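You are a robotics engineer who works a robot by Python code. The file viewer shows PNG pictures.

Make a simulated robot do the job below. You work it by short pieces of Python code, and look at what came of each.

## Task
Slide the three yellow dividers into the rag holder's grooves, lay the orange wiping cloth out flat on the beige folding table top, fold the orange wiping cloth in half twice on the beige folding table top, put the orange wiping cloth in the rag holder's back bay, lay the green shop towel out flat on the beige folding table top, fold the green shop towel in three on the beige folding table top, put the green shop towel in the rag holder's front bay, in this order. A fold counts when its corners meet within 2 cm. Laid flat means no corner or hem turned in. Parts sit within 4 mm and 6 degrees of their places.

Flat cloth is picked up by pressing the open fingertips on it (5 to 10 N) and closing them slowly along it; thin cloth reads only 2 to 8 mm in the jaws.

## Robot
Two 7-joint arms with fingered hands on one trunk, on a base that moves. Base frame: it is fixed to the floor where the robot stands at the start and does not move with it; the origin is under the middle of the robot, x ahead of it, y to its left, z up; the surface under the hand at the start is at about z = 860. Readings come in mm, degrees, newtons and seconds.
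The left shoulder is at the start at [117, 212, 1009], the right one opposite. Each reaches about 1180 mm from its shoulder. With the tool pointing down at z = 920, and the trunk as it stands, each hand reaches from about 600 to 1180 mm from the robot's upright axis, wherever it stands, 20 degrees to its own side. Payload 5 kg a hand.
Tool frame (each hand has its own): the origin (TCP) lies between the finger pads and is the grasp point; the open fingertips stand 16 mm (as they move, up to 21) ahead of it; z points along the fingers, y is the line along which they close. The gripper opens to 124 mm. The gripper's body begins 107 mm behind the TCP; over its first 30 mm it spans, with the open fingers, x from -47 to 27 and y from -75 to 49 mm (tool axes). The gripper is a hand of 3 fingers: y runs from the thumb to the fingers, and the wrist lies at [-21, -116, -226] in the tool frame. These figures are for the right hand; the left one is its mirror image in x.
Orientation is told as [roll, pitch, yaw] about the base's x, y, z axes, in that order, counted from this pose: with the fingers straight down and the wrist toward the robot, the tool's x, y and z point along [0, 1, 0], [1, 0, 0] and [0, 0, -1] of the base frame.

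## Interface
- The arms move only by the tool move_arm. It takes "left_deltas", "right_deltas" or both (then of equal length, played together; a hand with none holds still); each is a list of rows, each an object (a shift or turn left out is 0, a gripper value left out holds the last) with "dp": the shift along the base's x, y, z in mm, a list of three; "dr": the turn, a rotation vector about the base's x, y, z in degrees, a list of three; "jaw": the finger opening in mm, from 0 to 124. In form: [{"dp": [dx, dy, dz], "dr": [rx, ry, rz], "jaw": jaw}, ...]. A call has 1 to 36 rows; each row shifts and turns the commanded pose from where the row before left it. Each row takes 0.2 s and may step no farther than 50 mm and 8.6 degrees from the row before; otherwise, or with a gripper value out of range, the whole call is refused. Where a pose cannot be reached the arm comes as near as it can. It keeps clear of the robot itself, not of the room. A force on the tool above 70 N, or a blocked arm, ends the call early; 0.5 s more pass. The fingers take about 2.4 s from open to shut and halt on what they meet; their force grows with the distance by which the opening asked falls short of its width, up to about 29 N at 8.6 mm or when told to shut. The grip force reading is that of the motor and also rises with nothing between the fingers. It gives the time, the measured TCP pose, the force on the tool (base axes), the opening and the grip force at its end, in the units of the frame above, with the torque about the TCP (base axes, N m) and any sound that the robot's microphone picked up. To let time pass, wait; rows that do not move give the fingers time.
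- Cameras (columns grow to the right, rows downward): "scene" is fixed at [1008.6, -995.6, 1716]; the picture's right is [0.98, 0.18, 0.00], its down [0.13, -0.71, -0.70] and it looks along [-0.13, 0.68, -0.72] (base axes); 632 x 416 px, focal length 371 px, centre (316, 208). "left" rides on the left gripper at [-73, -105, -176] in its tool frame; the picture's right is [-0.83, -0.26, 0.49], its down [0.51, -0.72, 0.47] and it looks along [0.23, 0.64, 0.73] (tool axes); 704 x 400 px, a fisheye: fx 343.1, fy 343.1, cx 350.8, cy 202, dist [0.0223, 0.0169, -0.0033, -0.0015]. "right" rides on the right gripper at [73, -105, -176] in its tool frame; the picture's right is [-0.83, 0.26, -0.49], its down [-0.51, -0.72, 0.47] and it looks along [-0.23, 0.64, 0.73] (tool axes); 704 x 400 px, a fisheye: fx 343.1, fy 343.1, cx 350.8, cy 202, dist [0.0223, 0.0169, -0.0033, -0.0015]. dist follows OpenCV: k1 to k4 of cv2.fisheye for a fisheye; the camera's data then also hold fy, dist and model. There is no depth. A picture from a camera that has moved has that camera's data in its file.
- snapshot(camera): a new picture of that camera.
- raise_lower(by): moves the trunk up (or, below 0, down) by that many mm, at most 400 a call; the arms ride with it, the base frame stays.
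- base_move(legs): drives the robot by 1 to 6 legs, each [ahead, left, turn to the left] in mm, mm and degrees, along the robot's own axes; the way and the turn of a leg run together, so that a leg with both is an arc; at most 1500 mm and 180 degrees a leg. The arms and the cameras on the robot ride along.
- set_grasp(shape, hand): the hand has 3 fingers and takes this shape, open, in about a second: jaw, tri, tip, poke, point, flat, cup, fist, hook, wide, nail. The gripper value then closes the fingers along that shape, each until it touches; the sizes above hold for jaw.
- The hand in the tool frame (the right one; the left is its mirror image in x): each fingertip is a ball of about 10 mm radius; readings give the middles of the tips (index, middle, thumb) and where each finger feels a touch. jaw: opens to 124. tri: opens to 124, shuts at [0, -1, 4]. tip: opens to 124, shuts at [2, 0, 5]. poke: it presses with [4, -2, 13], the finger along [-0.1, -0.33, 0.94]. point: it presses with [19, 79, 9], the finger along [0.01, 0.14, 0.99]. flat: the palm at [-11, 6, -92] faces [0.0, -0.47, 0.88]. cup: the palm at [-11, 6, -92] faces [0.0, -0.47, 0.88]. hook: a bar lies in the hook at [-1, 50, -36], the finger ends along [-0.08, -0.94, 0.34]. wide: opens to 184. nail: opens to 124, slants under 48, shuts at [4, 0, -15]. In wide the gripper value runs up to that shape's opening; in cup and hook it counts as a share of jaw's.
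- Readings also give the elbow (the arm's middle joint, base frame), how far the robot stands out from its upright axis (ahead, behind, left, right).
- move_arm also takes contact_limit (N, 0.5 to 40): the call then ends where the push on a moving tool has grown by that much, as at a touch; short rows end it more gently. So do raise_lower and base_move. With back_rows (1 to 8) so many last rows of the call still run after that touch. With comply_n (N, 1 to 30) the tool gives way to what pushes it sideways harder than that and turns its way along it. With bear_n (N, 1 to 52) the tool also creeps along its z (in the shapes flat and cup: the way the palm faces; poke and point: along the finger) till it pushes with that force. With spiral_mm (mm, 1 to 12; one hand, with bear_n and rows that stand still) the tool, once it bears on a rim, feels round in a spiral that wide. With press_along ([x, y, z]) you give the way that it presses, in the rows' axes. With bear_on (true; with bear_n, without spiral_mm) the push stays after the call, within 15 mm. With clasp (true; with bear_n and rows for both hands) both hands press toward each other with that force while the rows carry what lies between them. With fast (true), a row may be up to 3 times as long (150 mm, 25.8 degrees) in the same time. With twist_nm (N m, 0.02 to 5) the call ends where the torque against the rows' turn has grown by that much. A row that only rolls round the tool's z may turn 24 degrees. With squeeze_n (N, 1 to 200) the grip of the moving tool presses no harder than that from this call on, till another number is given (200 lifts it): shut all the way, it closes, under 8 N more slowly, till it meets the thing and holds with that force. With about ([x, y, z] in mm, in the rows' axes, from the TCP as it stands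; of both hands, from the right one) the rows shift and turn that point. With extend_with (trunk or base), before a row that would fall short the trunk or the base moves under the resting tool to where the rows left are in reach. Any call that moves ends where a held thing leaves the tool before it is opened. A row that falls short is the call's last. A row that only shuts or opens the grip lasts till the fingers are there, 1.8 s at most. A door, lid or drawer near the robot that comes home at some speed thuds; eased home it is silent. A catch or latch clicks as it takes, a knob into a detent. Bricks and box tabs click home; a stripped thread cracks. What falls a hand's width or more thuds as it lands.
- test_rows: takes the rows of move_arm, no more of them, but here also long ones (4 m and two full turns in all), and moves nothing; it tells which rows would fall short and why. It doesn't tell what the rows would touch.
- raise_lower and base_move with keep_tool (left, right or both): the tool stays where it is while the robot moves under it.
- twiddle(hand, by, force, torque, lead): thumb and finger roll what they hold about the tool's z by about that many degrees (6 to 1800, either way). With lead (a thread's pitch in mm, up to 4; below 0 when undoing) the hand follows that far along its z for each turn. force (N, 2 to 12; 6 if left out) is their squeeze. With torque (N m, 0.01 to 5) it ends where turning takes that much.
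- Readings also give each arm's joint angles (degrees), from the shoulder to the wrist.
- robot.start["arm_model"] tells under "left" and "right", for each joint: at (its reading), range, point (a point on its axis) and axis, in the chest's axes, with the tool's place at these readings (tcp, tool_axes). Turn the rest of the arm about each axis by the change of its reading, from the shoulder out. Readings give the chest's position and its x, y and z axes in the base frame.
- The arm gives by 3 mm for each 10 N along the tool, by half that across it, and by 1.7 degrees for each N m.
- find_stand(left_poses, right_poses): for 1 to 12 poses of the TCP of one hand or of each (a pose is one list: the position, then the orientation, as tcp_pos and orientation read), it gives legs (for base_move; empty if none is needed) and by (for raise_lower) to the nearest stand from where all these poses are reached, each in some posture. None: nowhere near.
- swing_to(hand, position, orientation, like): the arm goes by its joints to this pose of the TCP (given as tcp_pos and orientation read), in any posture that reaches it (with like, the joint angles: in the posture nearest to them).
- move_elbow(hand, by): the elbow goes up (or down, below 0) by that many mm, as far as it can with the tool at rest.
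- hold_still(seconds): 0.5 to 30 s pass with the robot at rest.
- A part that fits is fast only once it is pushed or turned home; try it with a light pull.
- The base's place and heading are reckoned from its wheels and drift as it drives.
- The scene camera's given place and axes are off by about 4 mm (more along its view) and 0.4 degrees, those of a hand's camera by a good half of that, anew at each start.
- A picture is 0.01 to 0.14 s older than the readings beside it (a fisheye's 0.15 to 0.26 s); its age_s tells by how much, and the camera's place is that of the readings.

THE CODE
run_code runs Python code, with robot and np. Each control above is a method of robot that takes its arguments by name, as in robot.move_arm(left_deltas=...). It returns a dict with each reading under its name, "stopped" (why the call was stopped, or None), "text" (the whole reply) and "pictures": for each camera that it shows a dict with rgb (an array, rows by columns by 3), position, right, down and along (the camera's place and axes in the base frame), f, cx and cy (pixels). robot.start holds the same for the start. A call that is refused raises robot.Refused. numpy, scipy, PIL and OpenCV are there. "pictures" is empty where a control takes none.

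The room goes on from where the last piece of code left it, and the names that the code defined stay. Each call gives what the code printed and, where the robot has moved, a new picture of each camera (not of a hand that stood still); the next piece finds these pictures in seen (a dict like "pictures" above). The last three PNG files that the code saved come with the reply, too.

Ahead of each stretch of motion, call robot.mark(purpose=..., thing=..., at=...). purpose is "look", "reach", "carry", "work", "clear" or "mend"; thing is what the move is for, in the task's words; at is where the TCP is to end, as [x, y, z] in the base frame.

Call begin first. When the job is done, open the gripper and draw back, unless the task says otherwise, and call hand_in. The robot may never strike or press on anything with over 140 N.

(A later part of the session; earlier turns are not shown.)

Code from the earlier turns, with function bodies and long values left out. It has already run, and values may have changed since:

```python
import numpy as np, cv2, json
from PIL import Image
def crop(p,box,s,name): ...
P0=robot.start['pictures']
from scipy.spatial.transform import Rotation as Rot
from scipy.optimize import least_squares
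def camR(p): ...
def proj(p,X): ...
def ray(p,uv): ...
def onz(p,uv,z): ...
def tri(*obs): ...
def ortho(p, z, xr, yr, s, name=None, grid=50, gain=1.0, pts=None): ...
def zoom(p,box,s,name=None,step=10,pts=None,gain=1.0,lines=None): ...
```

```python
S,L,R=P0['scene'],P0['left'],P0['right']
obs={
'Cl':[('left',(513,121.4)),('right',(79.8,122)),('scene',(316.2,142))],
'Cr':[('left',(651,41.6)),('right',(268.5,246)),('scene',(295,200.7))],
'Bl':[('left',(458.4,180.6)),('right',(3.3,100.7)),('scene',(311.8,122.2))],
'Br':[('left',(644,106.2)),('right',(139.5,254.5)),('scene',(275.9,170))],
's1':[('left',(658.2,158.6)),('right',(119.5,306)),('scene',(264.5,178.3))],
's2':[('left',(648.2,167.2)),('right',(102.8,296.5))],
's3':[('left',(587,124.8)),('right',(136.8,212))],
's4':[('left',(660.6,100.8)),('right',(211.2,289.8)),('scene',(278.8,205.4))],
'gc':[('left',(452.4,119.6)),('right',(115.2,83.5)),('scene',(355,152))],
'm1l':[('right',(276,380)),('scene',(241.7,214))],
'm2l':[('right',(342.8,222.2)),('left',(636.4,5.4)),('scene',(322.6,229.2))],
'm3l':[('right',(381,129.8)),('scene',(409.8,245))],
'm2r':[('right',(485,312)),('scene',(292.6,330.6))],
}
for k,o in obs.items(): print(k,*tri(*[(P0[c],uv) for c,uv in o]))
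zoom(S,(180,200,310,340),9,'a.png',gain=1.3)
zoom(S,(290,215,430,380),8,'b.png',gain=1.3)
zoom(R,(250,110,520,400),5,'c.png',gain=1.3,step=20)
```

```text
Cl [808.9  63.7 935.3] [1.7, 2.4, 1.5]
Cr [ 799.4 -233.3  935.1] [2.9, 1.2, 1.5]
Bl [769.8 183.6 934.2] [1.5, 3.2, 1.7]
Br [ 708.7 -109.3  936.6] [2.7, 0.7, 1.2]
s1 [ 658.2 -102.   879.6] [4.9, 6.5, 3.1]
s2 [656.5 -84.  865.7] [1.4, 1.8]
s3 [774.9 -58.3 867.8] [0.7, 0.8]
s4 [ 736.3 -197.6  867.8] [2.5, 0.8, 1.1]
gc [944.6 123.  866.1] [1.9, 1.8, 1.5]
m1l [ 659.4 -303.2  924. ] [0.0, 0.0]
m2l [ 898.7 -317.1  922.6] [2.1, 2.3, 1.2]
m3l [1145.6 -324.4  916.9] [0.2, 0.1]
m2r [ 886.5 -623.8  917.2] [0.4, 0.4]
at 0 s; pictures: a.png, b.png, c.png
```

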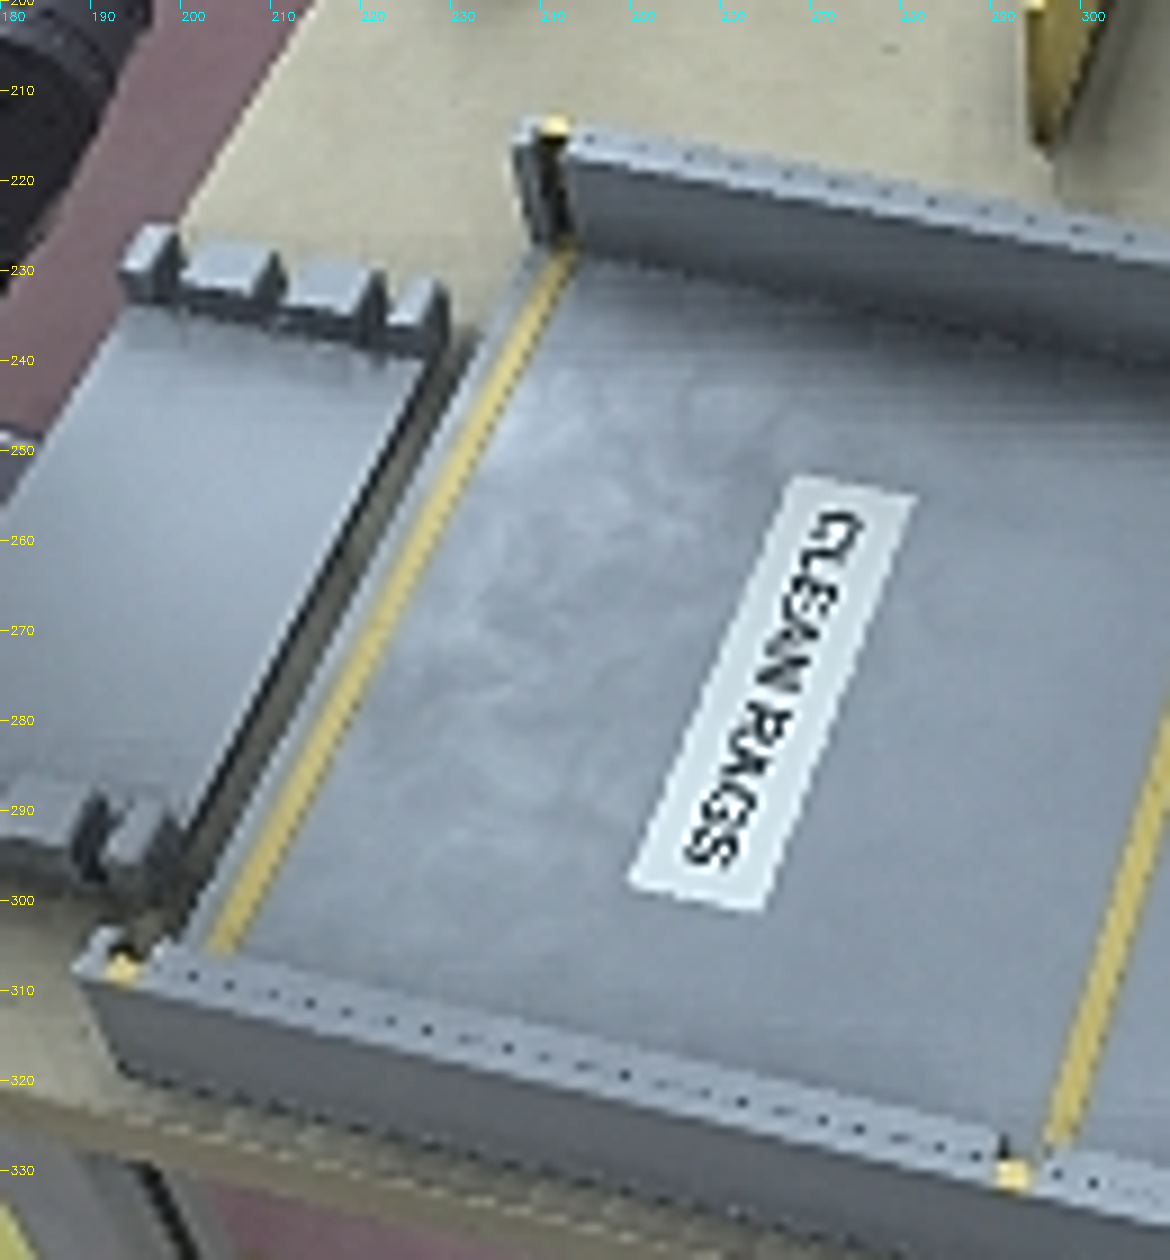

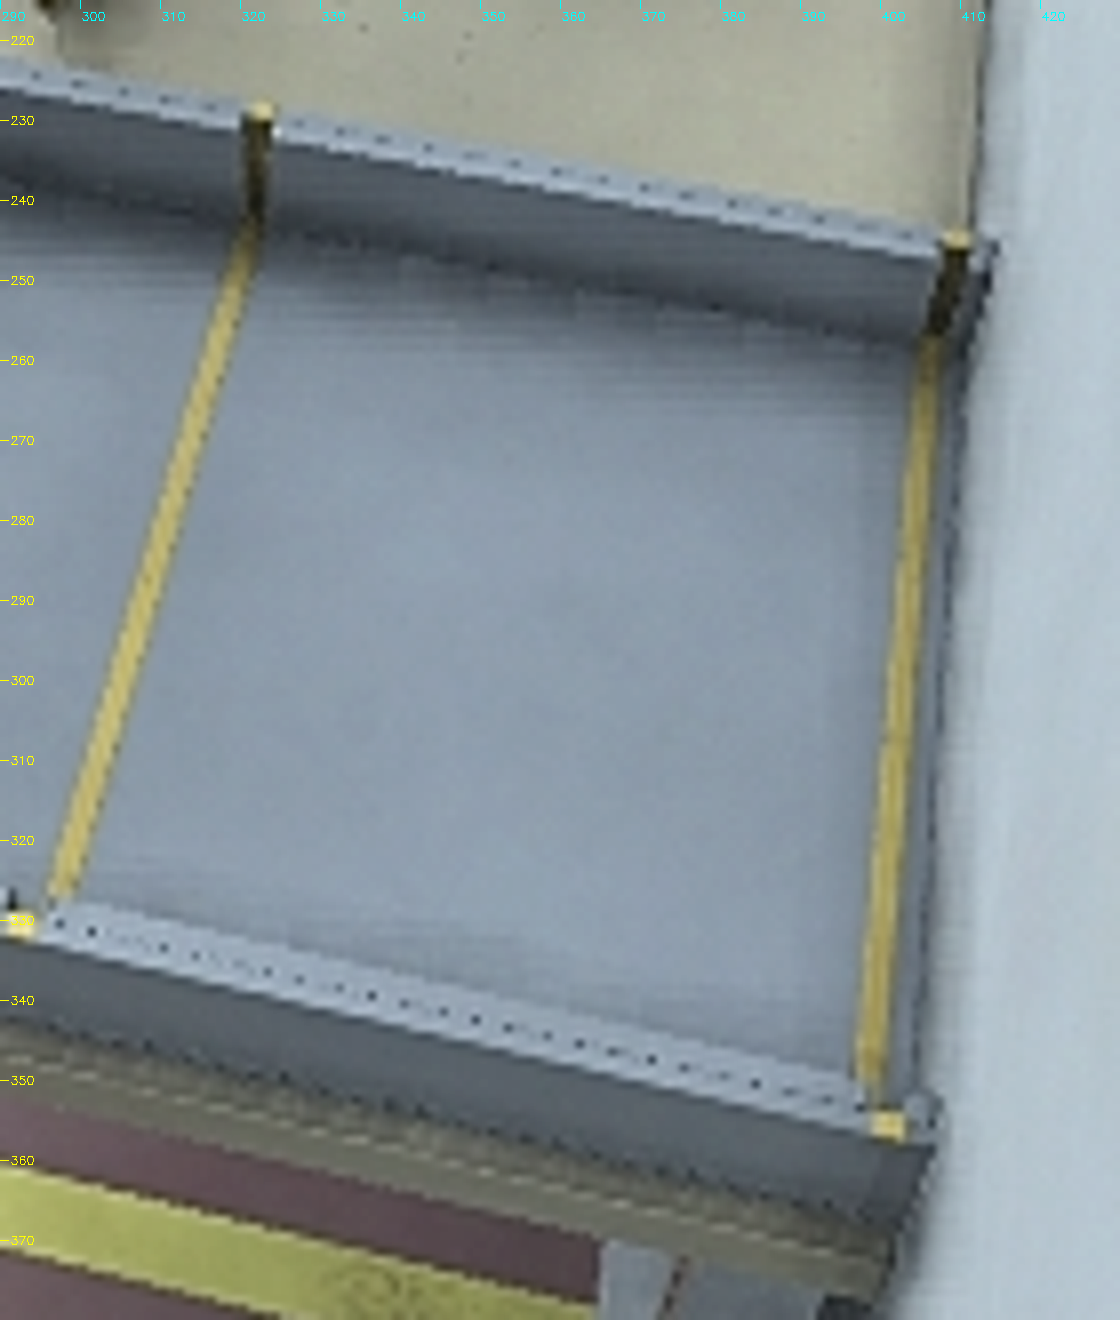

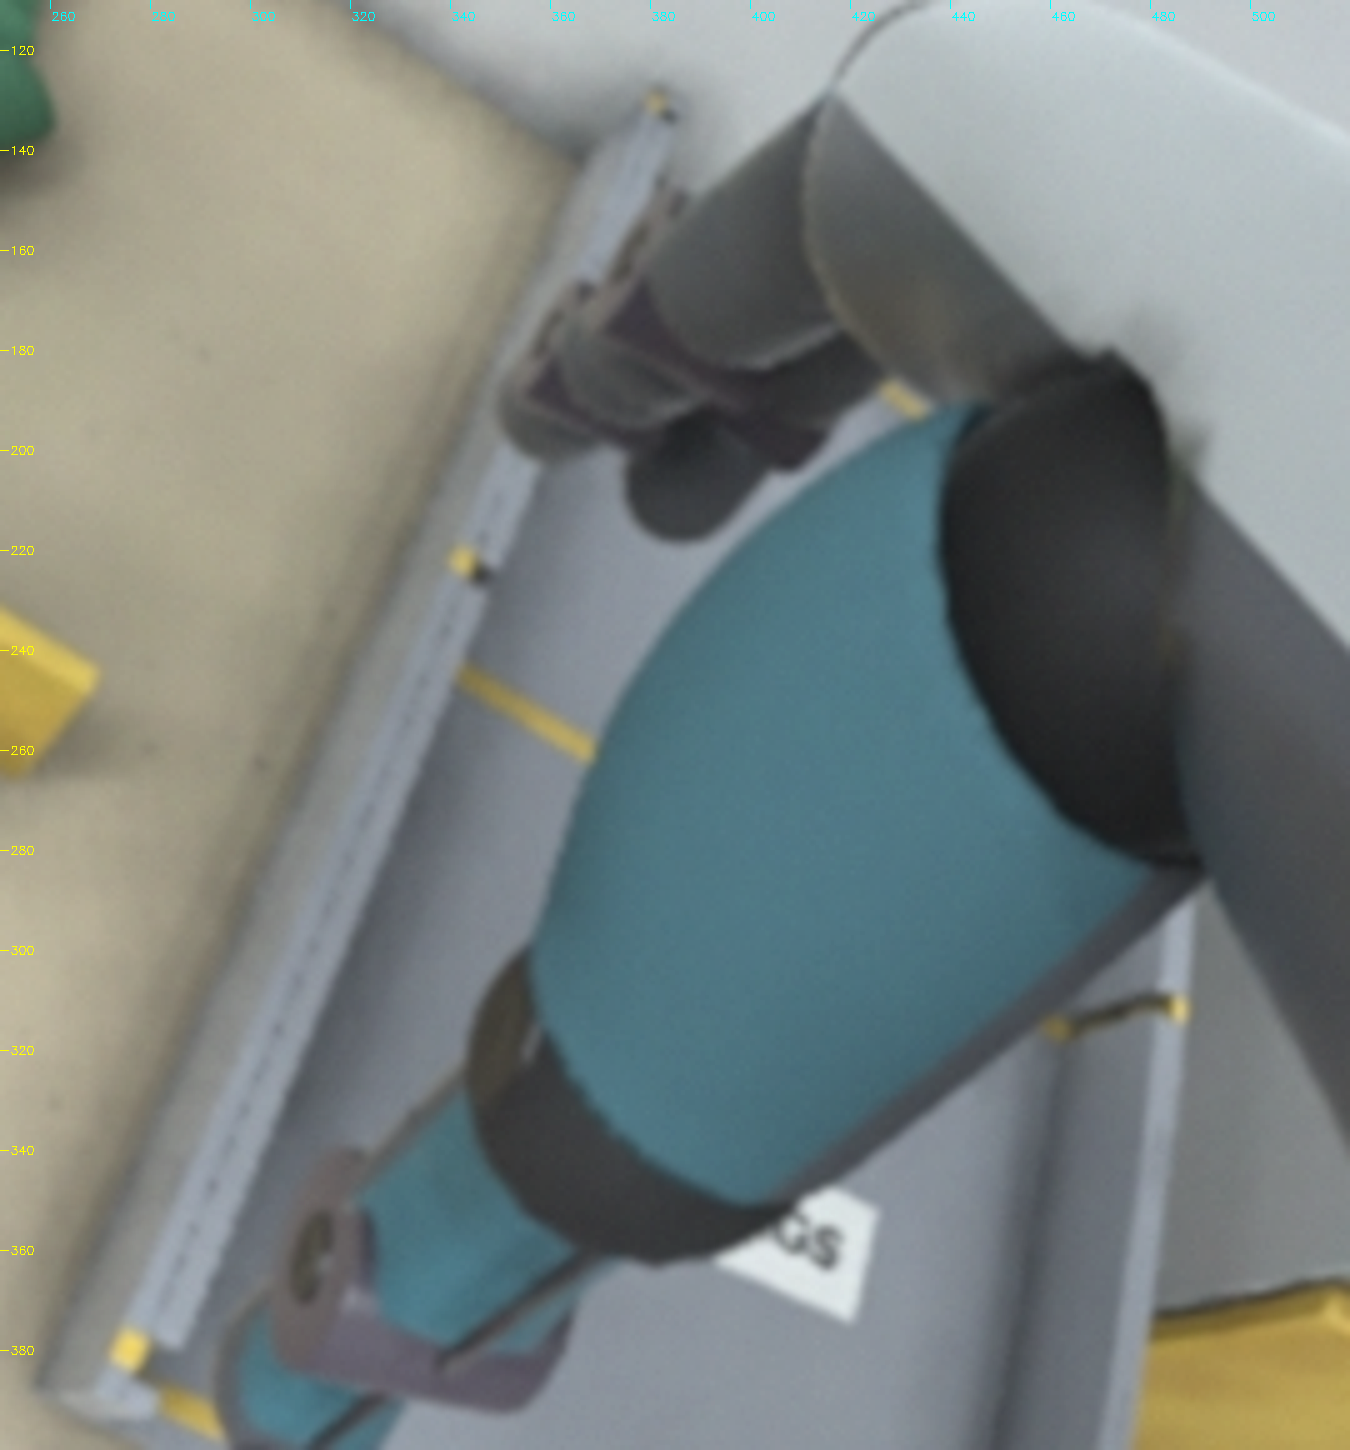

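```python
def yel_centroid(p,uv,r=3):
    a=p['rgb'].astype(float); y=(a[...,0]+a[...,1])/2-a[...,2]
    u,v=uv
    for _ in range(4):
        x0=int(round(u-r)); y0=int(round(v-r)); w=y[max(y0,0):y0+2*r,x0:x0+2*r]*a[max(y0,0):y0+2*r,x0:x0+2*r,0]
        w=np.clip(w-0.4*w.max(),0,None)
        yy,xx=np.mgrid[0:w.shape[0],0:w.shape[1]]
        u=(w*xx).sum()/w.sum()+x0+.5; v=(w*yy).sum()/w.sum()+max(y0,0)+.5
    return (round(u,2),round(v,2))
mk={'m1l':[('right',(276,380)),('scene',(241.7,214))],
'm2l':[('right',(342.4,222.2)),('left',(636.4,5.4)),('scene',(322.6,228.7))],
'm3l':[('right',(381,130.3)),('scene',(409.6,244.7))],
'm1r':[('scene',(193.5,307.5))],
'm2r':[('right',(485.8,311.8)),('scene',(292.4,330.5))],
'm3r':[('scene',(401,355.5))]}
for k,o in mk.items():
    mk[k]=[(c,yel_centroid(P0[c],uv)) for c,uv in o]; print(k,mk[k])
R0=np.array([[0,1,0],[1,0,0],[0,0,-1.]])
def toolR(o): return Rot.from_euler('xyz',o,degrees=True).as_matrix()@R0
def tipsW(st,h):
    return np.array(st[h+'_tcp_pos'])+np.array(st[h+'_fingertips'])@toolR(st[h+'_orientation']).T
tw=tipsW(robot.start,'right'); twl=tipsW(robot.start,'left')
print(proj(S,tw),proj(R,tw),proj(S,twl),proj(L,twl))
zoom(S,(210,0,310,170),7,'a.png',pts=proj(S,np.vstack([tw,twl])),gain=1.4)
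zoom(R,(270,150,430,400),5,'b.png',pts=proj(R,tw),gain=1.4)
zoom(L,(270,150,430,400),5,'c.png',pts=proj(L,twl),gain=1.4)
```

```text
m1l [('right', (np.float64(276.03), np.float64(379.88))), ('scene', (np.float64(241.93), np.float64(213.93)))]
m2l [('right', (np.float64(342.65), np.float64(222.18))), ('left', (np.float64(636.57), np.float64(5.57))), ('scene', (np.float64(322.95), np.float64(228.76)))]
m3l [('right', (np.float64(381.25), np.float64(130.53))), ('scene', (np.float64(409.75), np.float64(244.88)))]
m1r [('scene', (np.float64(193.67), np.float64(307.79)))]
m2r [('right', (np.float64(485.77), np.float64(311.84))), ('scene', (np.float64(292.67), np.float64(330.66)))]
m3r [('scene', (np.float64(401.28), np.float64(355.69)))]
[[280.5 153.5]
 [278.5 159.8]
 [226.2 148.6]] [[365.8 188.9]
 [391.4 205.2]
 [317.  384.1]] [[285.4  51.6]
 [287.3  49. ]
 [247.7  47. ]] [[336.2 189.8]
 [310.8 205.9]
 [383.5 381. ]]
at 0 s; pictures: a.png, b.png, c.png
```

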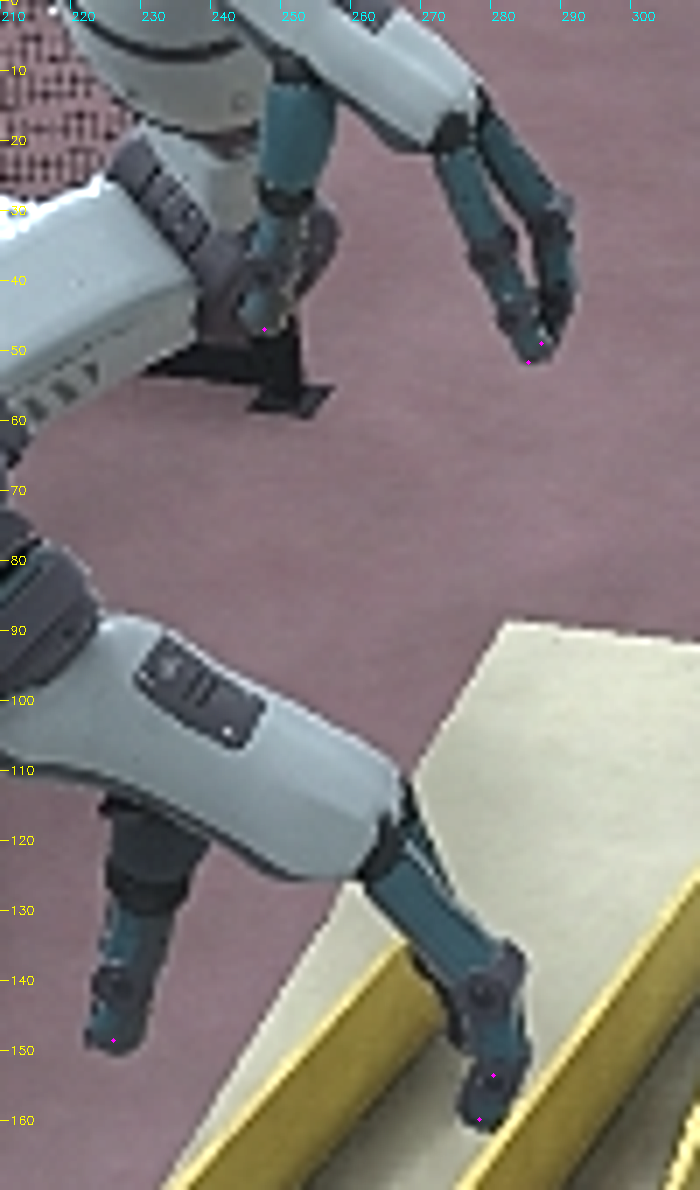

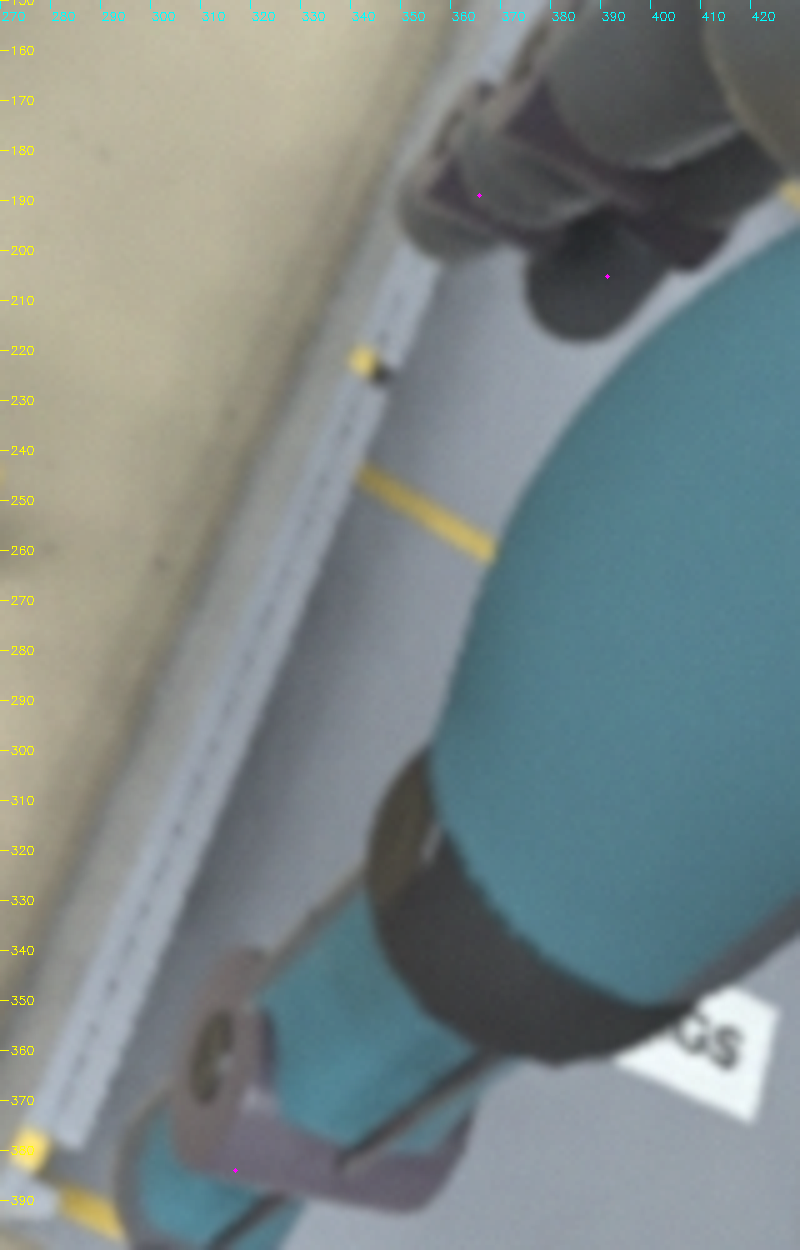

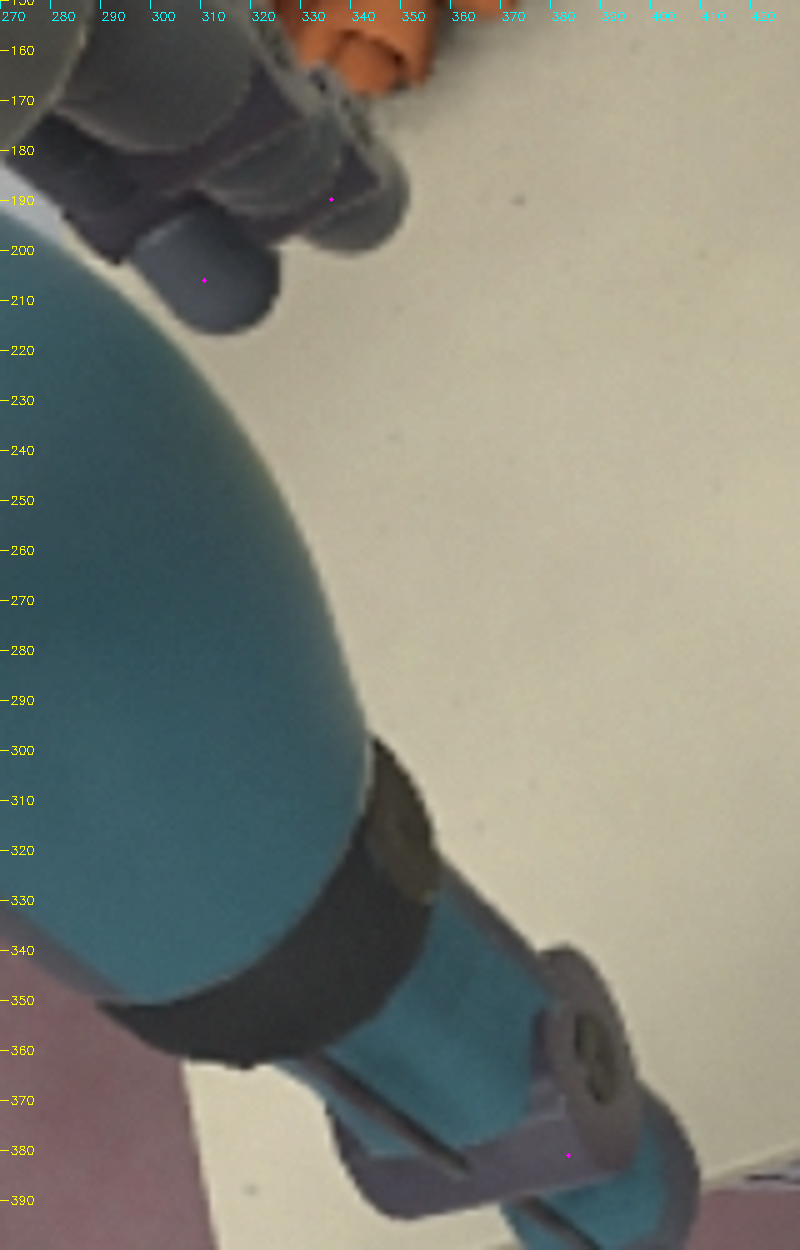

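```python
CE={'scene':np.zeros(6),'left':np.zeros(6),'right':np.zeros(6)}
def corr(p,e):
    q=dict(p); Rm=camR(p)
    q['position']=np.array(p['position'])+Rm.T@e[:3]
    R2=Rot.from_rotvec(np.radians(e[3:])).as_matrix()@Rm
    q['right'],q['down'],q['along']=R2
    return q
free=[k for k in obs if not k.startswith('m')]
obs['s1']=obs['s1'][:2]
def holder_pt(H,i,side,z=None):
    cx,cy,yaw,pitch,half,zt=H
    a=np.radians(yaw); u=np.array([np.cos(a),np.sin(a)]); v=np.array([-np.sin(a),np.cos(a)])
    q=np.array([cx,cy])+u*pitch*(i-2)+v*half*side
    return np.array([q[0],q[1],zt if z is None else z])
def unpack(x):
    ce={c:x[6*i:6*i+6] for i,c in enumerate(['scene','left','right'])}
    return ce,x[18:24],x[24],x[25],{k:x[26+3*i:29+3*i] for i,k in enumerate(free)}
def res(x):
    ce,H,zt,zd,X=unpack(x); r=[]
    C={c:corr(P0[c],ce[c]) for c in ce}
    r+=list(ce['scene']/[3,3,5,.3,.3,.3])+list(ce['left']/[1.7,1.7,2.5,.17,.17,.17])+list(ce['right']/[1.7,1.7,2.5,.17,.17,.17])
    for k in free:
        for c,uv in obs[k]: r+=list((proj(C[c],X[k])-uv)/0.6)
        if k[0]=='s': r.append((X[k][2]-zt)/.3)
        if k=='gc': r.append((X[k][2]-zt-2)/1.5)
        if k[0] in 'BC': r.append((X[k][2]-zd)/.3)
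    r.append((np.linalg.norm(X['Cl']-X['Cr'])-np.linalg.norm(X['Bl']-X['Br']))/1)
    for k,o in mk.items():
        Xm=holder_pt(H,int(k[1]),1 if k[2]=='l' else -1)
        for c,uv in o: r+=list((proj(C[c],Xm)-uv)/0.35)
    r.append((zt-860)/4)
    return np.array(r)
x0=np.concatenate([np.zeros(18),[892,-470,-2.6,243,153,920],[862,934]]+[tri(*[(P0[c],uv) for c,uv in obs[k]])[0] for k in free])
sol=least_squares(res,x0); ce,H,zt,zd,X=unpack(sol.x)
np.set_printoptions(precision=2)
print(sol.cost,len(res(sol.x)),ce,H,zt,zd); print(X)
cov=np.linalg.inv(sol.jac.T@sol.jac); print(np.sqrt(np.diag(cov))[:26])
print(np.linalg.norm(X['Cl']-X['Cr']),np.linalg.norm(X['Bl']-X['Br']))
CE=ce
C0={c:corr(P0[c],CE[c]) for c in CE}
Al=onz(C0['left'],(557.4,227.6),zd); Ar=onz(C0['scene'],(226.8,179.7),zd); print(Al,Ar,np.linalg.norm(Al-Ar))
for i in (1,2,3): print(holder_pt(H,i,1),holder_pt(H,i,-1),holder_pt(H,i,0))
print(proj(C0['scene'],tw),proj(C0['right'],tw),proj(C0['left'],twl))
for uv in [(282.3,88.7),(421.5,106),(147.3,311),(401,372)]: print(onz(C0['scene'],uv,zt))
```

```text
9.729199441173492 99 {'scene': array([-1.33,  0.6 ,  1.46,  0.22,  0.02,  0.31]), 'left': array([-0.26,  0.68,  3.93,  0.17,  0.2 ,  0.18]), 'right': array([ 1.43, -0.06, -2.53,  0.12, -0.11, -0.19])} [ 894.19 -473.29   -2.68  242.79  155.85  918.37] 861.0330910411158 930.1860493184912
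{'Cl': array([810.31,  65.64, 930.21]), 'Cr': array([ 801.54, -234.15,  930.16]), 'Bl': array([770.01, 185.23, 930.17]), 'Br': array([ 710.47, -108.9 ,  930.2 ]), 's1': array([ 659.92, -106.4 ,  861.03]), 's2': array([658.64, -82.2 , 861.02]), 's3': array([779.24, -56.4 , 861.04]), 's4': array([ 738.45, -198.15,  861.06]), 'gc': array([945.58, 124.73, 862.52])}
[2.45 2.42 4.01 0.12 0.13 0.15 1.51 1.46 1.84 0.13 0.14 0.11 1.45 1.38 1.7  0.12 0.11 0.11 1.94 1.94 0.14 0.96 0.65 2.02 2.17 2.05]
299.919604029883 300.0993155717684
[635.3  111.87 930.19] [ 569.35 -183.66  930.19] 302.80528058673633
[ 658.96 -306.27  918.37] [ 644.39 -617.63  918.37] [ 651.67 -461.95  918.37]
[ 901.48 -317.61  918.37] [ 886.91 -628.98  918.37] [ 894.19 -473.29  918.37]
[1144.   -328.96  918.37] [1129.43 -640.32  918.37] [1136.72 -484.64  918.37]
[[281.35 151.6 ]
 [279.33 157.85]
 [227.01 146.35]] [[363.03 188.35]
 [388.52 204.36]
 [314.76 381.21]] [[337.65 187.62]
 [311.72 203.99]
 [385.21 382.54]]
[562.09 535.31 861.03]
[1192.98  504.77  861.03]
[ 507.56 -620.36  861.03]
[1139.01 -652.11  861.03]
at 0 s; pictures: none, as the robot has not moved
```

```python
zoom(S,(370,0,450,140),8,'a.png',gain=1.3)
zoom(S,(350,300,440,416),9,'b.png',gain=1.6)
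zoom(L,(100,280,340,400),5,'c.png',gain=1.4,step=20)
```

```text
at 0 s; pictures: a.png, b.png, c.png
```

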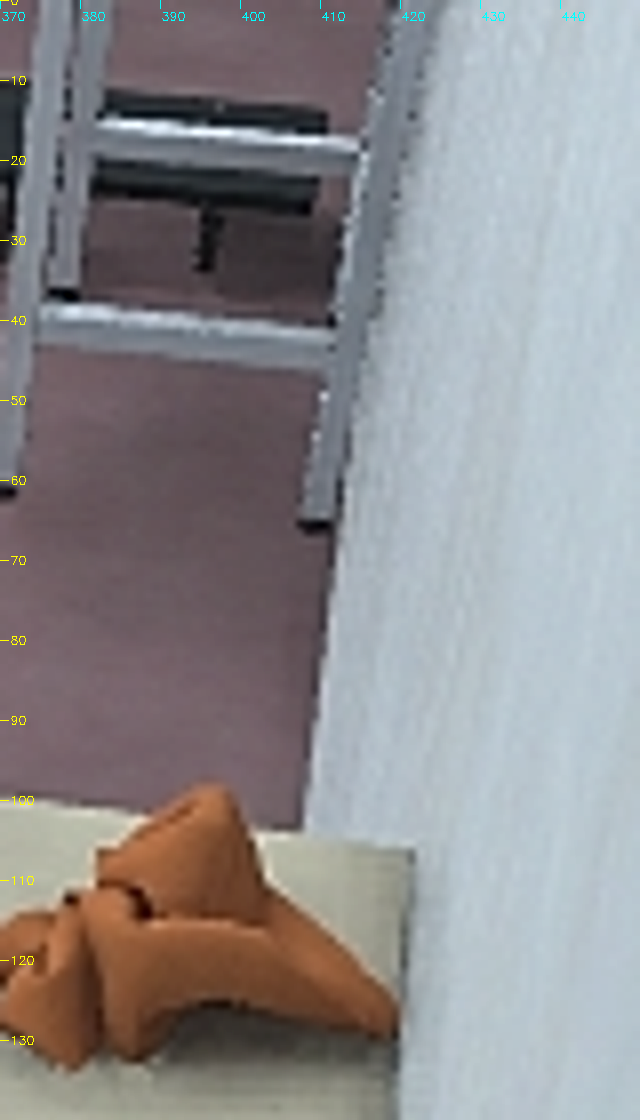

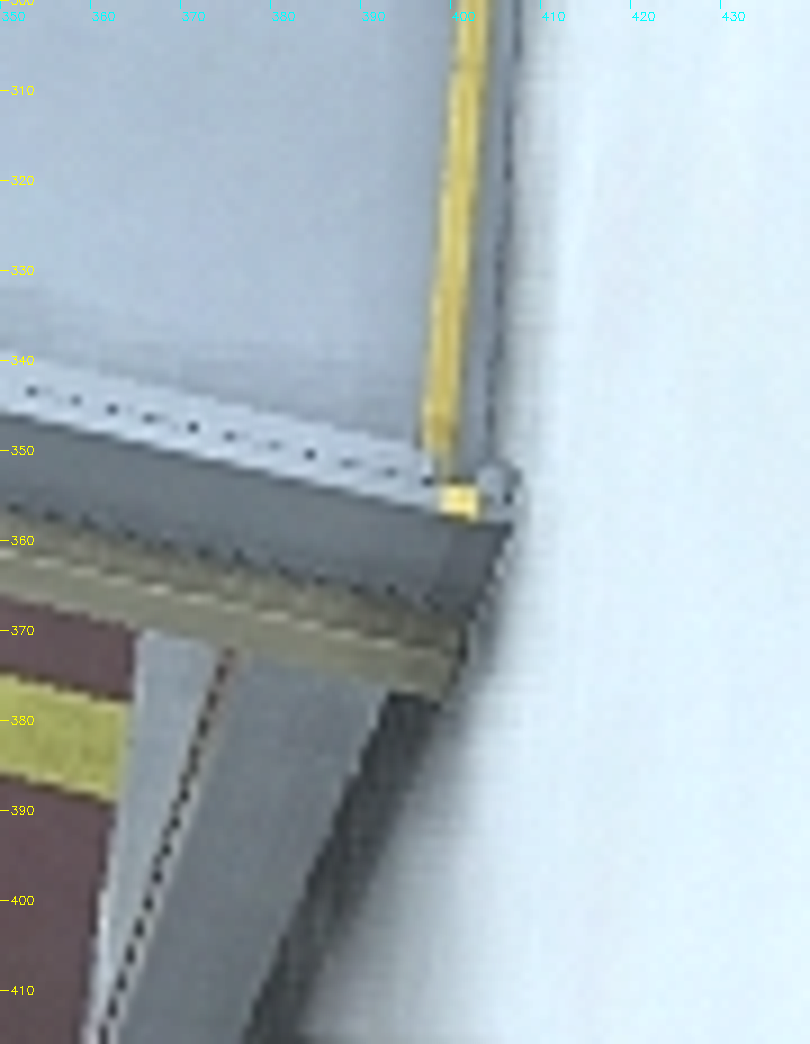

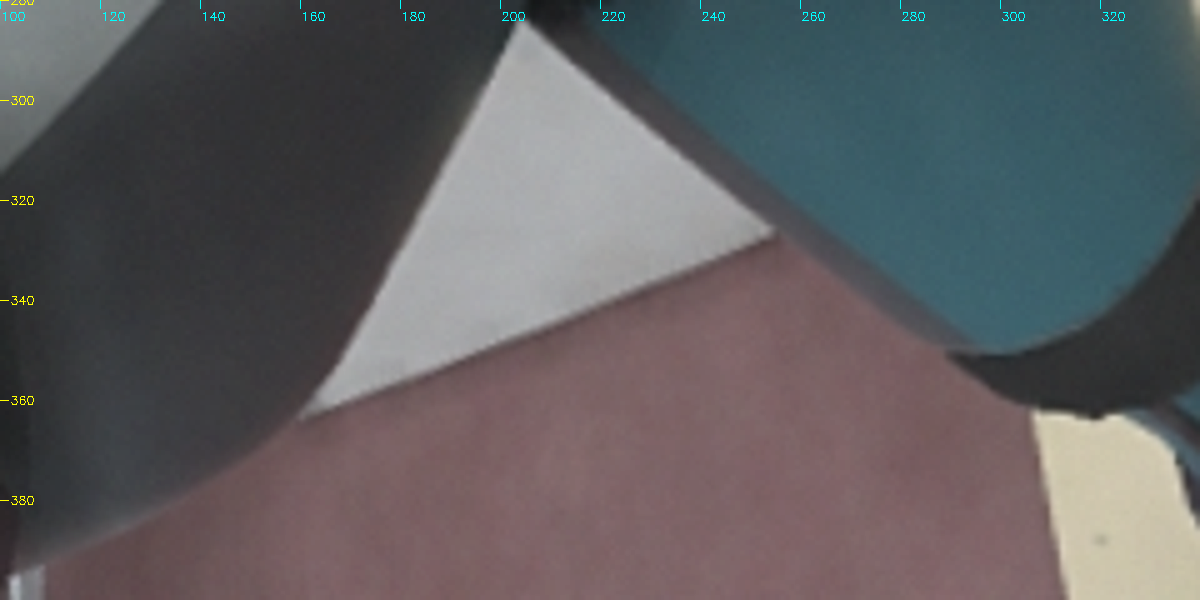

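```python
a=np.radians(H[2]); U=np.array([np.cos(a),np.sin(a),0]); V=np.array([-np.sin(a),np.cos(a),0]); G3=holder_pt(H,3,0)
def uvz(X): X=np.array(X); return np.array([(X-G3)@U,(X-G3)@V,X[2]])
for c,uv,z in [('scene',(407.8,103.5),0),('scene',(411.7,66.5),0),('left',(160,363.7),0),('left',(255,326.7),0),('scene',(421.8,106),861),('scene',(401.3,373),861),('scene',(406.8,358.3),918.4),('scene',(407.5,300),867),('scene',(404.3,350),867),('scene',(413,217),861)]:
    Xw=onz(C0[c],uv,z); print(c,uv,Xw,uvz(Xw))
```

```text
scene (407.8, 103.5) [1262.09 2037.31    0.  ] [   7.39 2525.05    0.  ]
scene (411.7, 66.5) [1288.57 2771.06    0.  ] [  -0.44 3259.23    0.  ]
left (160, 363.7) [1291.43 2356.12    0.  ] [  21.81 2844.89    0.  ]
left (255, 326.7) [1245.01 1397.46    0.  ] [  20.23 1885.11    0.  ]
scene (421.8, 106) [1194.27  505.08  861.  ] [ 11.25 991.32 861.  ]
scene (401.3, 373) [1139.74 -654.18  861.  ] [  10.94 -169.21  861.  ]
scene (406.8, 358.3) [1141.52 -643.89  918.4 ] [  12.24 -158.86  918.4 ]
scene (407.5, 300) [1149.09 -469.59  867.  ] [ 11.66  15.61 867.  ]
scene (404.3, 350) [1144.12 -602.8   867.  ] [  12.92 -117.69  867.  ]
scene (413, 217) [1161.77 -167.88  861.  ] [ 10.23 317.58 861.  ]
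at 0 s; pictures: none, as the robot has not moved
```

```python
ST=robot.start; LOG=[]
def upd(r):
    global ST
    ST=r; LOG.append(r); return r
def pose(h): return np.array(ST[h+'_tcp_pos'],float), Rot.from_euler('xyz',ST[h+'_orientation'],degrees=True)
def E(o): return o if isinstance(o,Rot) else Rot.from_euler('xyz',o,degrees=True)
JAW={'left':124.,'right':124.}
def dense(h,wps,blend=40,start=None):
    # wps: list of (pos, ori, jaw); returns dense samples over the waypoint parameter with rounded corners
    p0,r0=pose(h) if start is None else (np.array(start[0],float),E(start[1]))
    Ps=[p0];Rs=[r0];Js=[JAW[h] if start is None or len(start)<3 else start[2]]
    for w in wps:
        Ps.append(Ps[-1] if w[0] is None else np.array(w[0],float)); Rs.append(Rs[-1] if w[1] is None else E(w[1])); Js.append(Js[-1] if len(w)<3 or w[2] is None else w[2])
    n=len(wps); N=200; t=np.linspace(0,n,n*N+1); i=np.minimum(t.astype(int),n-1); f=t-i
    Ps=np.array(Ps); P=Ps[i]+(Ps[i+1]-Ps[i])*f[:,None]
    for k in range(1,n):
        a=Ps[k]-Ps[k-1]; b=Ps[k+1]-Ps[k]; la=np.linalg.norm(a); lb=np.linalg.norm(b)
        if la<1e-6 or lb<1e-6 or blend<=0: continue
        fa=min(.5,blend/la); fb=min(.5,blend/lb); m=(t>k-fa)&(t<k+fb)
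        s=np.where(t[m]<k,(t[m]-k+fa)/fa*.5,.5+(t[m]-k)/fb*.5)[:,None]
        P[m]=(1-s)**2*(Ps[k]-a*fa)+2*s*(1-s)*Ps[k]+s**2*(Ps[k]+b*fb)
    rv=np.array([(Rs[k+1]*Rs[k].inv()).as_rotvec() for k in range(n)])
    Rr=Rot.from_rotvec(rv[i]*f[:,None])*Rot.concatenate(Rs)[i]
    Js=np.array(Js,float); J=Js[i]+(Js[i+1]-Js[i])*f
    return P,Rr,J
def mkrows(paths,step=40,ang=7.5,jstep=14,ease=True):
    # paths: {hand:(P,R,J)} with equal sample counts
    c=0
    for P,Rr,J in paths.values():
        c=np.maximum(c,np.maximum.reduce([np.linalg.norm(np.diff(P,axis=0),axis=1)/step,np.degrees((Rr[1:]*Rr[:-1].inv()).magnitude())/ang,np.abs(np.diff(J))/jstep]))
    s=np.concatenate([[0],np.cumsum(c+1e-9)]); T=s[-1]
    if ease and T>1.2:
        n=int(np.ceil(T+1.4)); w=np.ones(n); w[0]=.5; w[-1]=.35
        if n>3: w[-2]=.75
    else:
        n=max(1,int(np.ceil(T))); w=np.ones(n)
    q=np.concatenate([[0],np.cumsum(w)])/w.sum()*T
    idx=np.interp(q,s,np.arange(len(s))); i0=np.clip(np.round(idx).astype(int),0,len(s)-1); i0[-1]=len(s)-1
    out={}
    for h,(P,Rr,J) in paths.items():
        out[h+'_deltas']=[{'dp':[round(float(v),3) for v in P[b]-P[a]],'dr':[round(float(v),4) for v in np.degrees((Rr[b]*Rr[a].inv()).as_rotvec())],'jaw':round(float(J[b]),2)} for a,b in zip(i0[:-1],i0[1:])]
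    return out
def rep(r,hs=('left','right')):
    if r.get('stopped'): print('STOPPED:',r['stopped'])
    for h in hs: print(h,r[h+'_tcp_pos'],r[h+'_orientation'],'F',r[h+'_force'],'T',r[h+'_ft_torque'],'w',r[h+'_width'],'g',r[h+'_grasp_force'])
    extra=[l for l in r['text'].split('\n') if not l.startswith(('left_','right_','clock','trunk travel','robot x','stands out','chest'))]
    if extra: print('  |',' / '.join(extra))
def send(rows,quiet=False,**kw):
    n=len(next(iter(rows.values())))
    for k in range(0,n,36):
        part={a:b[k:k+36] for a,b in rows.items()}
        r=upd(robot.move_arm(**part,**kw))
        for a,b in part.items():
            for row in b:
                if 'jaw' in row: JAW[a.split('_')[0]]=row['jaw']
        if r.get('stopped'): break
    if not quiet: rep(r,[a.split('_')[0] for a in rows])
    return r
def plan(left=None,right=None,step=40,ang=7.5,jstep=14,blend=40,ease=True):
    paths={h:dense(h,w,blend) for h,w in (('left',left),('right',right)) if w}
    return mkrows(paths,step,ang,jstep,ease)
def go(left=None,right=None,step=40,ang=7.5,jstep=14,blend=40,ease=True,test=False,**kw):
    rows=plan(left,right,step,ang,jstep,blend,ease)
    if test:
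        print(len(next(iter(rows.values()))),'rows'); r=robot.test_rows(**{a:b[:36] for a,b in rows.items()}); print(r['text'] if isinstance(r,dict) else r); return r
    return send(rows,**kw)
def pic(c):
    r=robot.snapshot(camera=c); return corr(r['pictures'][c],CE[c])
yawH=H[2]
cC=(X['Cl']+X['Cr'])/2; yC=np.degrees(np.arctan2(-(X['Cl']-X['Cr'])[0],(X['Cl']-X['Cr'])[1]))
cB=(X['Bl']+X['Br'])/2; yB=np.degrees(np.arctan2(-(X['Bl']-X['Br'])[0],(X['Bl']-X['Br'])[1]))
cA=(Al+Ar)/2; yA=np.degrees(np.arctan2(-(Al-Ar)[0],(Al-Ar)[1]))
print(cA,yA,cB,yB,cC,yC)
go(right=[([cC[0],cC[1],985],[0,0,yC],44),([cC[0],cC[1],915],None),([cC[0],cC[1],1000],None),([894,-473,1000],[0,0,yawH]),([894,-473,920],None)],test=True)
go(right=[([cB[0],cB[1],985],[0,0,yB],44),([cB[0],cB[1],915],None)],test=True)
go(right=[([cA[0],cA[1],985],[0,0,yA],44),([cA[0],cA[1],915],None),([cA[0],cA[1],1000],None),([652,-462,1000],[0,0,yawH]),([652,-462,920],None)],test=True)
go(right=[([1110,-483,1000],[0,-20,yawH],44),([1120,-484,965],None)],test=True)
go(right=[([1110,-483,1000],[0,-12,yawH],44),([1125,-484,955],None)],test=True)
go(right=[([1110,-483,1000],[0,-30,yawH],44),([1135,-484,945],None)],test=True)
```

```text
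[602.33 -35.89 930.19] -12.579097850399256 [740.24  38.17 930.19] -11.44490418916939 [805.92 -84.25 930.19] -1.6751807046633058
22 rows
every row is in reach
right fingertips at the last pose, as now bent (base frame): [[966.0, -467.0, 914.0], [965.0, -492.0, 913.0], [822.0, -470.0, 916.0]]
12 rows
every row is in reach
right fingertips at the last pose, as now bent (base frame): [[812.0, 33.0, 909.0], [808.0, 9.0, 908.0], [670.0, 53.0, 911.0]]
24 rows
every row is in reach
right fingertips at the last pose, as now bent (base frame): [[724.0, -456.0, 914.0], [724.0, -481.0, 913.0], [580.0, -459.0, 916.0]]
15 rows
every row is in reach
right fingertips at the last pose, as now bent (base frame): [[1189.0, -478.0, 984.0], [1189.0, -503.0, 983.0], [1054.0, -481.0, 937.0]]
15 rows
right hand would fall short: row 13, 14 (row 13: joint 7 at its end (1 is at the shoulder); short by 15.0 mm and 0.0 degrees; another posture of the arm reaches the last pose; with extend_with the robot looks for a place from which the rows are in reach)
right fingertips at the last pose, as now bent (base frame): [[1196.0, -478.0, 964.0], [1196.0, -503.0, 963.0], [1055.0, -480.0, 936.0]]
15 rows
every row is in reach
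right fingertips at the last pose, as now bent (base frame): [[1199.0, -477.0, 975.0], [1199.0, -502.0, 975.0], [1074.0, -481.0, 905.0]]
at 0 s; pictures: scene
```

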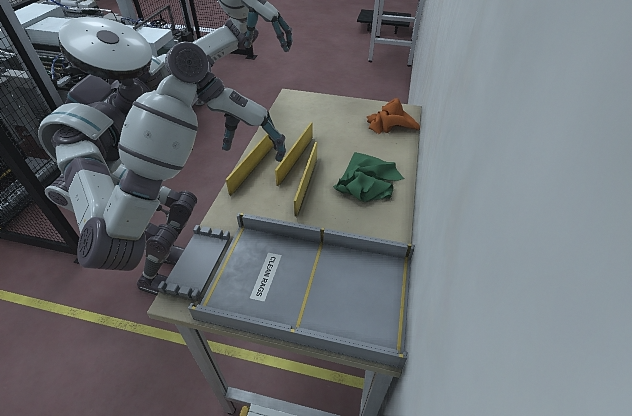

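```python
robot.mark(purpose='reach',thing='yellow divider',at=[float(cC[0]),float(cC[1]),914])
r=go(right=[([cC[0],cC[1],1010],[0,0,yC],50),([cC[0],cC[1],962],None,44)],blend=60)
print(r['text'])
R1=pic('right'); ST1=ST
def box_lines(c,Rm,Ld=300,Hd=70,Td=8):
    # c: middle of top face; Rm columns: normal, length, up
    out=[]
    def pt(a,b,d): return c+Rm@np.array([a*Td/2,b*Ld/2,-d*Hd])
    s=np.linspace(0,1,25)[:,None]
    for a in(-1,1):
        for d in(0,1): out.append(pt(a,-1,d)*(1-s)+pt(a,1,d)*s)
        for b in(-1,1): out.append(pt(a,b,0)*(1-s)+pt(a,b,1)*s)
    for b in(-1,1):
        for d in (0,1): out.append(pt(-1,b,d)*(1-s)+pt(1,b,d)*s)
    return out
def Rz(y): return Rot.from_euler('z',y,degrees=True).as_matrix()
ls=[proj(R1,l) for c,y in((cA,yA),(cB,yB),(cC,yC)) for l in box_lines(c,Rz(y))]
zoom(R1,(0,0,704,400),2.3,'a.png',lines=ls,step=50)
```

```text
right [806.1, -82.4, 958.0] [0.2, 0.0, -1.5] F [0.4, -0.2, -0.2] T [-0.01, 0.0, -0.01] w 44.8 g 0.1
  | right joints allow a turn about the tool's z of: [300.0, -50.0]
clock: 2.3
left_tcp_pos: [591.7, 288.8, 1160.2]
left_orientation: [-0.1, -0.1, -0.1]
left_force: [-0.2, 1.0, -0.6]
left_ft_torque: [0.04, 0.0, 0.02]
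left_width: 123.4
left_grasp_force: 0.0
left_shape: jaw
left_fingertips: [[-8.8, 70.5, 3.9], [15.8, 71.1, 4.6], [0.1, -71.7, 1.7]]
left_joint angles: [138.9, 59.6, -44.2, 119.3, 87.8, -115.0, 53.7]
left_elbow: [373.7, 611.5, 1077.8]
right_tcp_pos: [806.1, -82.4, 958.0]
right_orientation: [0.2, 0.0, -1.5]
right_force: [0.4, -0.2, -0.2]
right_ft_torque: [-0.01, 0.0, -0.01]
right_width: 44.8
right_grasp_force: 0.1
right_shape: jaw
right_fingertips: [[8.9, 30.1, 5.2], [-14.9, 33.1, 5.4], [0.4, -31.9, 2.5]]
right_joint angles: [128.5, 37.1, -66.7, 106.6, -119.5, 97.0, -117.2]
right_elbow: [519.0, -473.2, 1016.7]
right joints allow a turn about the tool's z of: [300.0, -50.0]
trunk travel left (down, up): [-200.0, 363.0]
robot x, y, heading: [-1.3, 0.7, -0.1]
stands out: [885.0, 304.0, 706.0, 563.0]
chest position: [101.1, -0.1, 1023.7]
chest axes: [[0.7671, 0.0, -0.6415], [0.0, 1.0, -0.0001], [0.6415, 0.0001, 0.7671]]
at 2 s; pictures: scene, right, a.png
```

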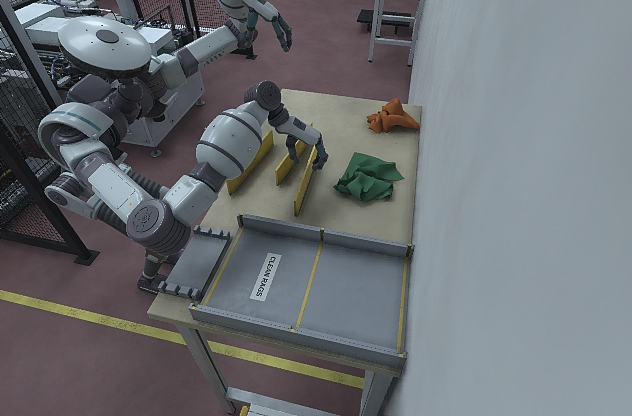

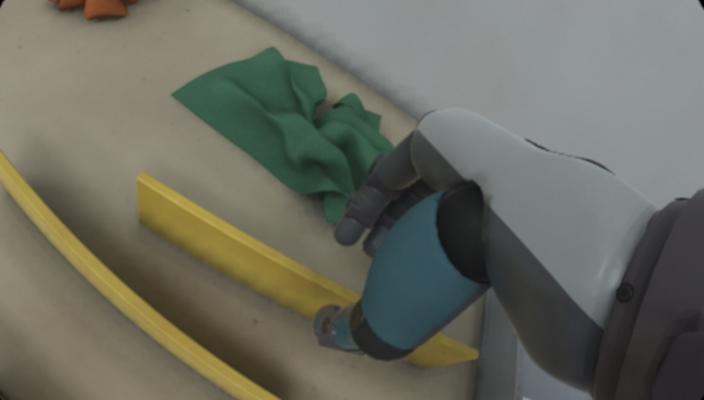

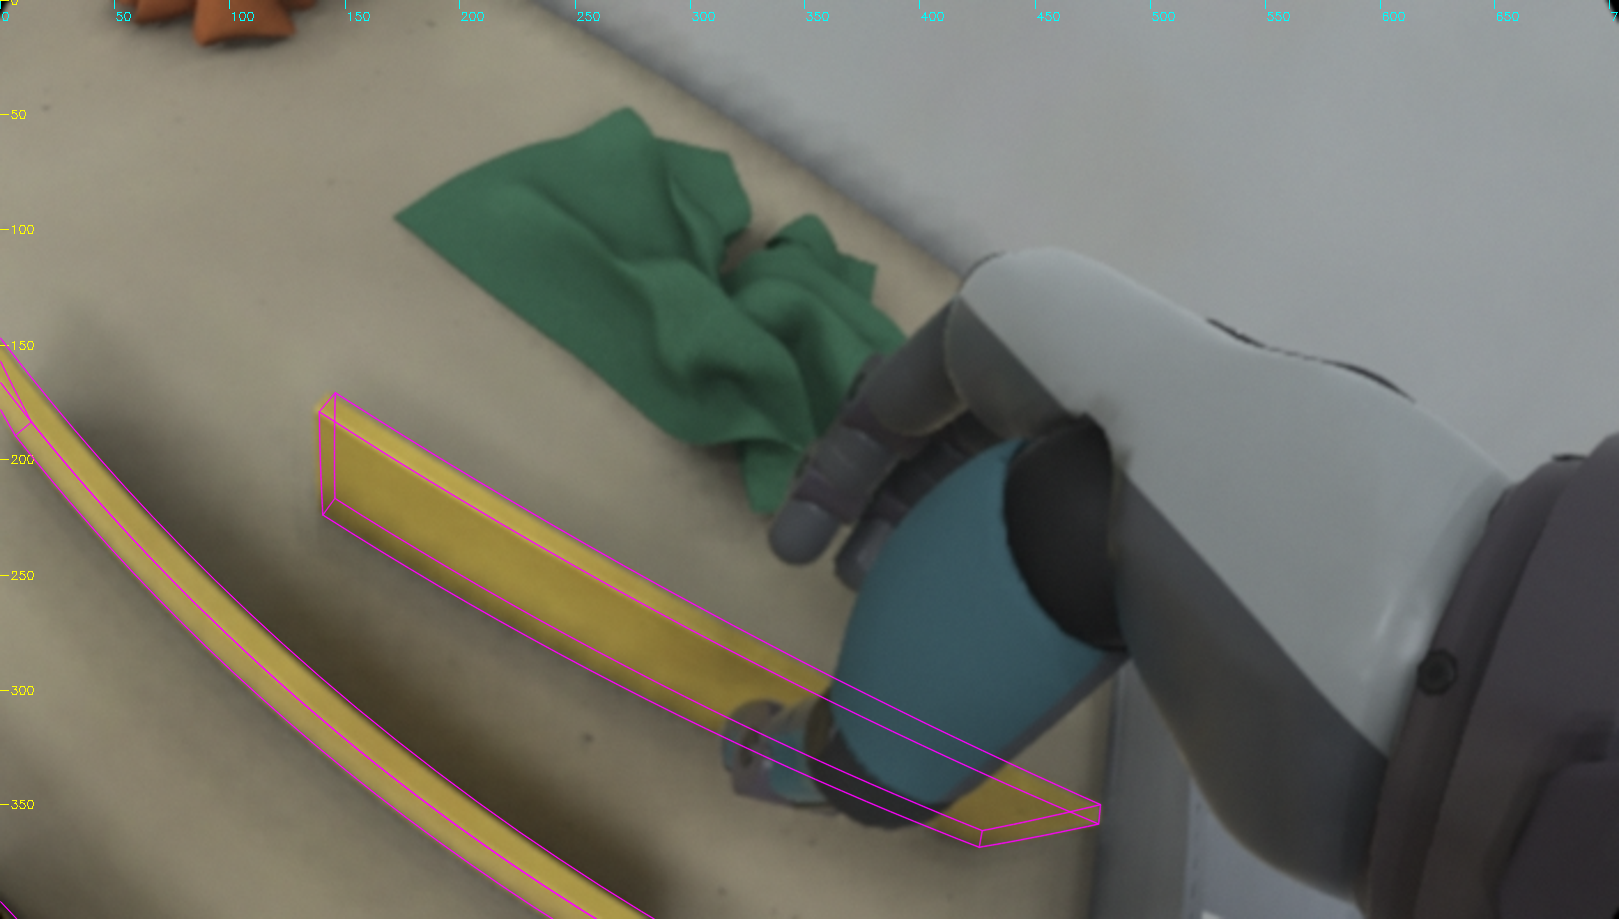

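```python
r=go(right=[([cC[0],cC[1],914],[0,0,yC],24)],step=20)
r=send({'right_deltas':[{'jaw':0}]})
print(r['right_fingertips'],[l for l in r['text'].split('\n') if 'touch' in l])
R2=pic('right'); ST2=ST
ls=[proj(R2,l) for c,y in((cB,yB),(cC,yC)) for l in box_lines(c,Rz(y))]
zoom(R2,(0,100,560,400),2.8,'a.png',lines=ls,step=50)
zoom(pic('scene'),(240,80,350,230),8,'b.png',gain=1.4)
```

```text
right [803.8, -85.4, 913.9] [0.2, 0.0, -1.5] F [0.3, -0.8, 1.1] T [0.0, 0.01, 0.01] w 28.7 g 9.5
  | right joints allow a turn about the tool's z of: [300.0, -50.0]
right [803.7, -85.3, 913.8] [0.2, 0.0, -1.5] F [0.0, 0.3, 0.5] T [0.02, 0.02, 0.0] w 4.7 g 29.5
  | right joints allow a turn about the tool's z of: [300.0, -50.0]
[[6.3, 10.9, 2.5], [-15.2, 10.8, 4.1], [0.7, -11.1, 3.4]] ['right_touch: [[5.7, 4.1, 3.7], [-15.6, 3.0, 3.6], [-1.2, -4.3, 3.0]]']
at 5 s; pictures: scene, right, a.png, b.png
```

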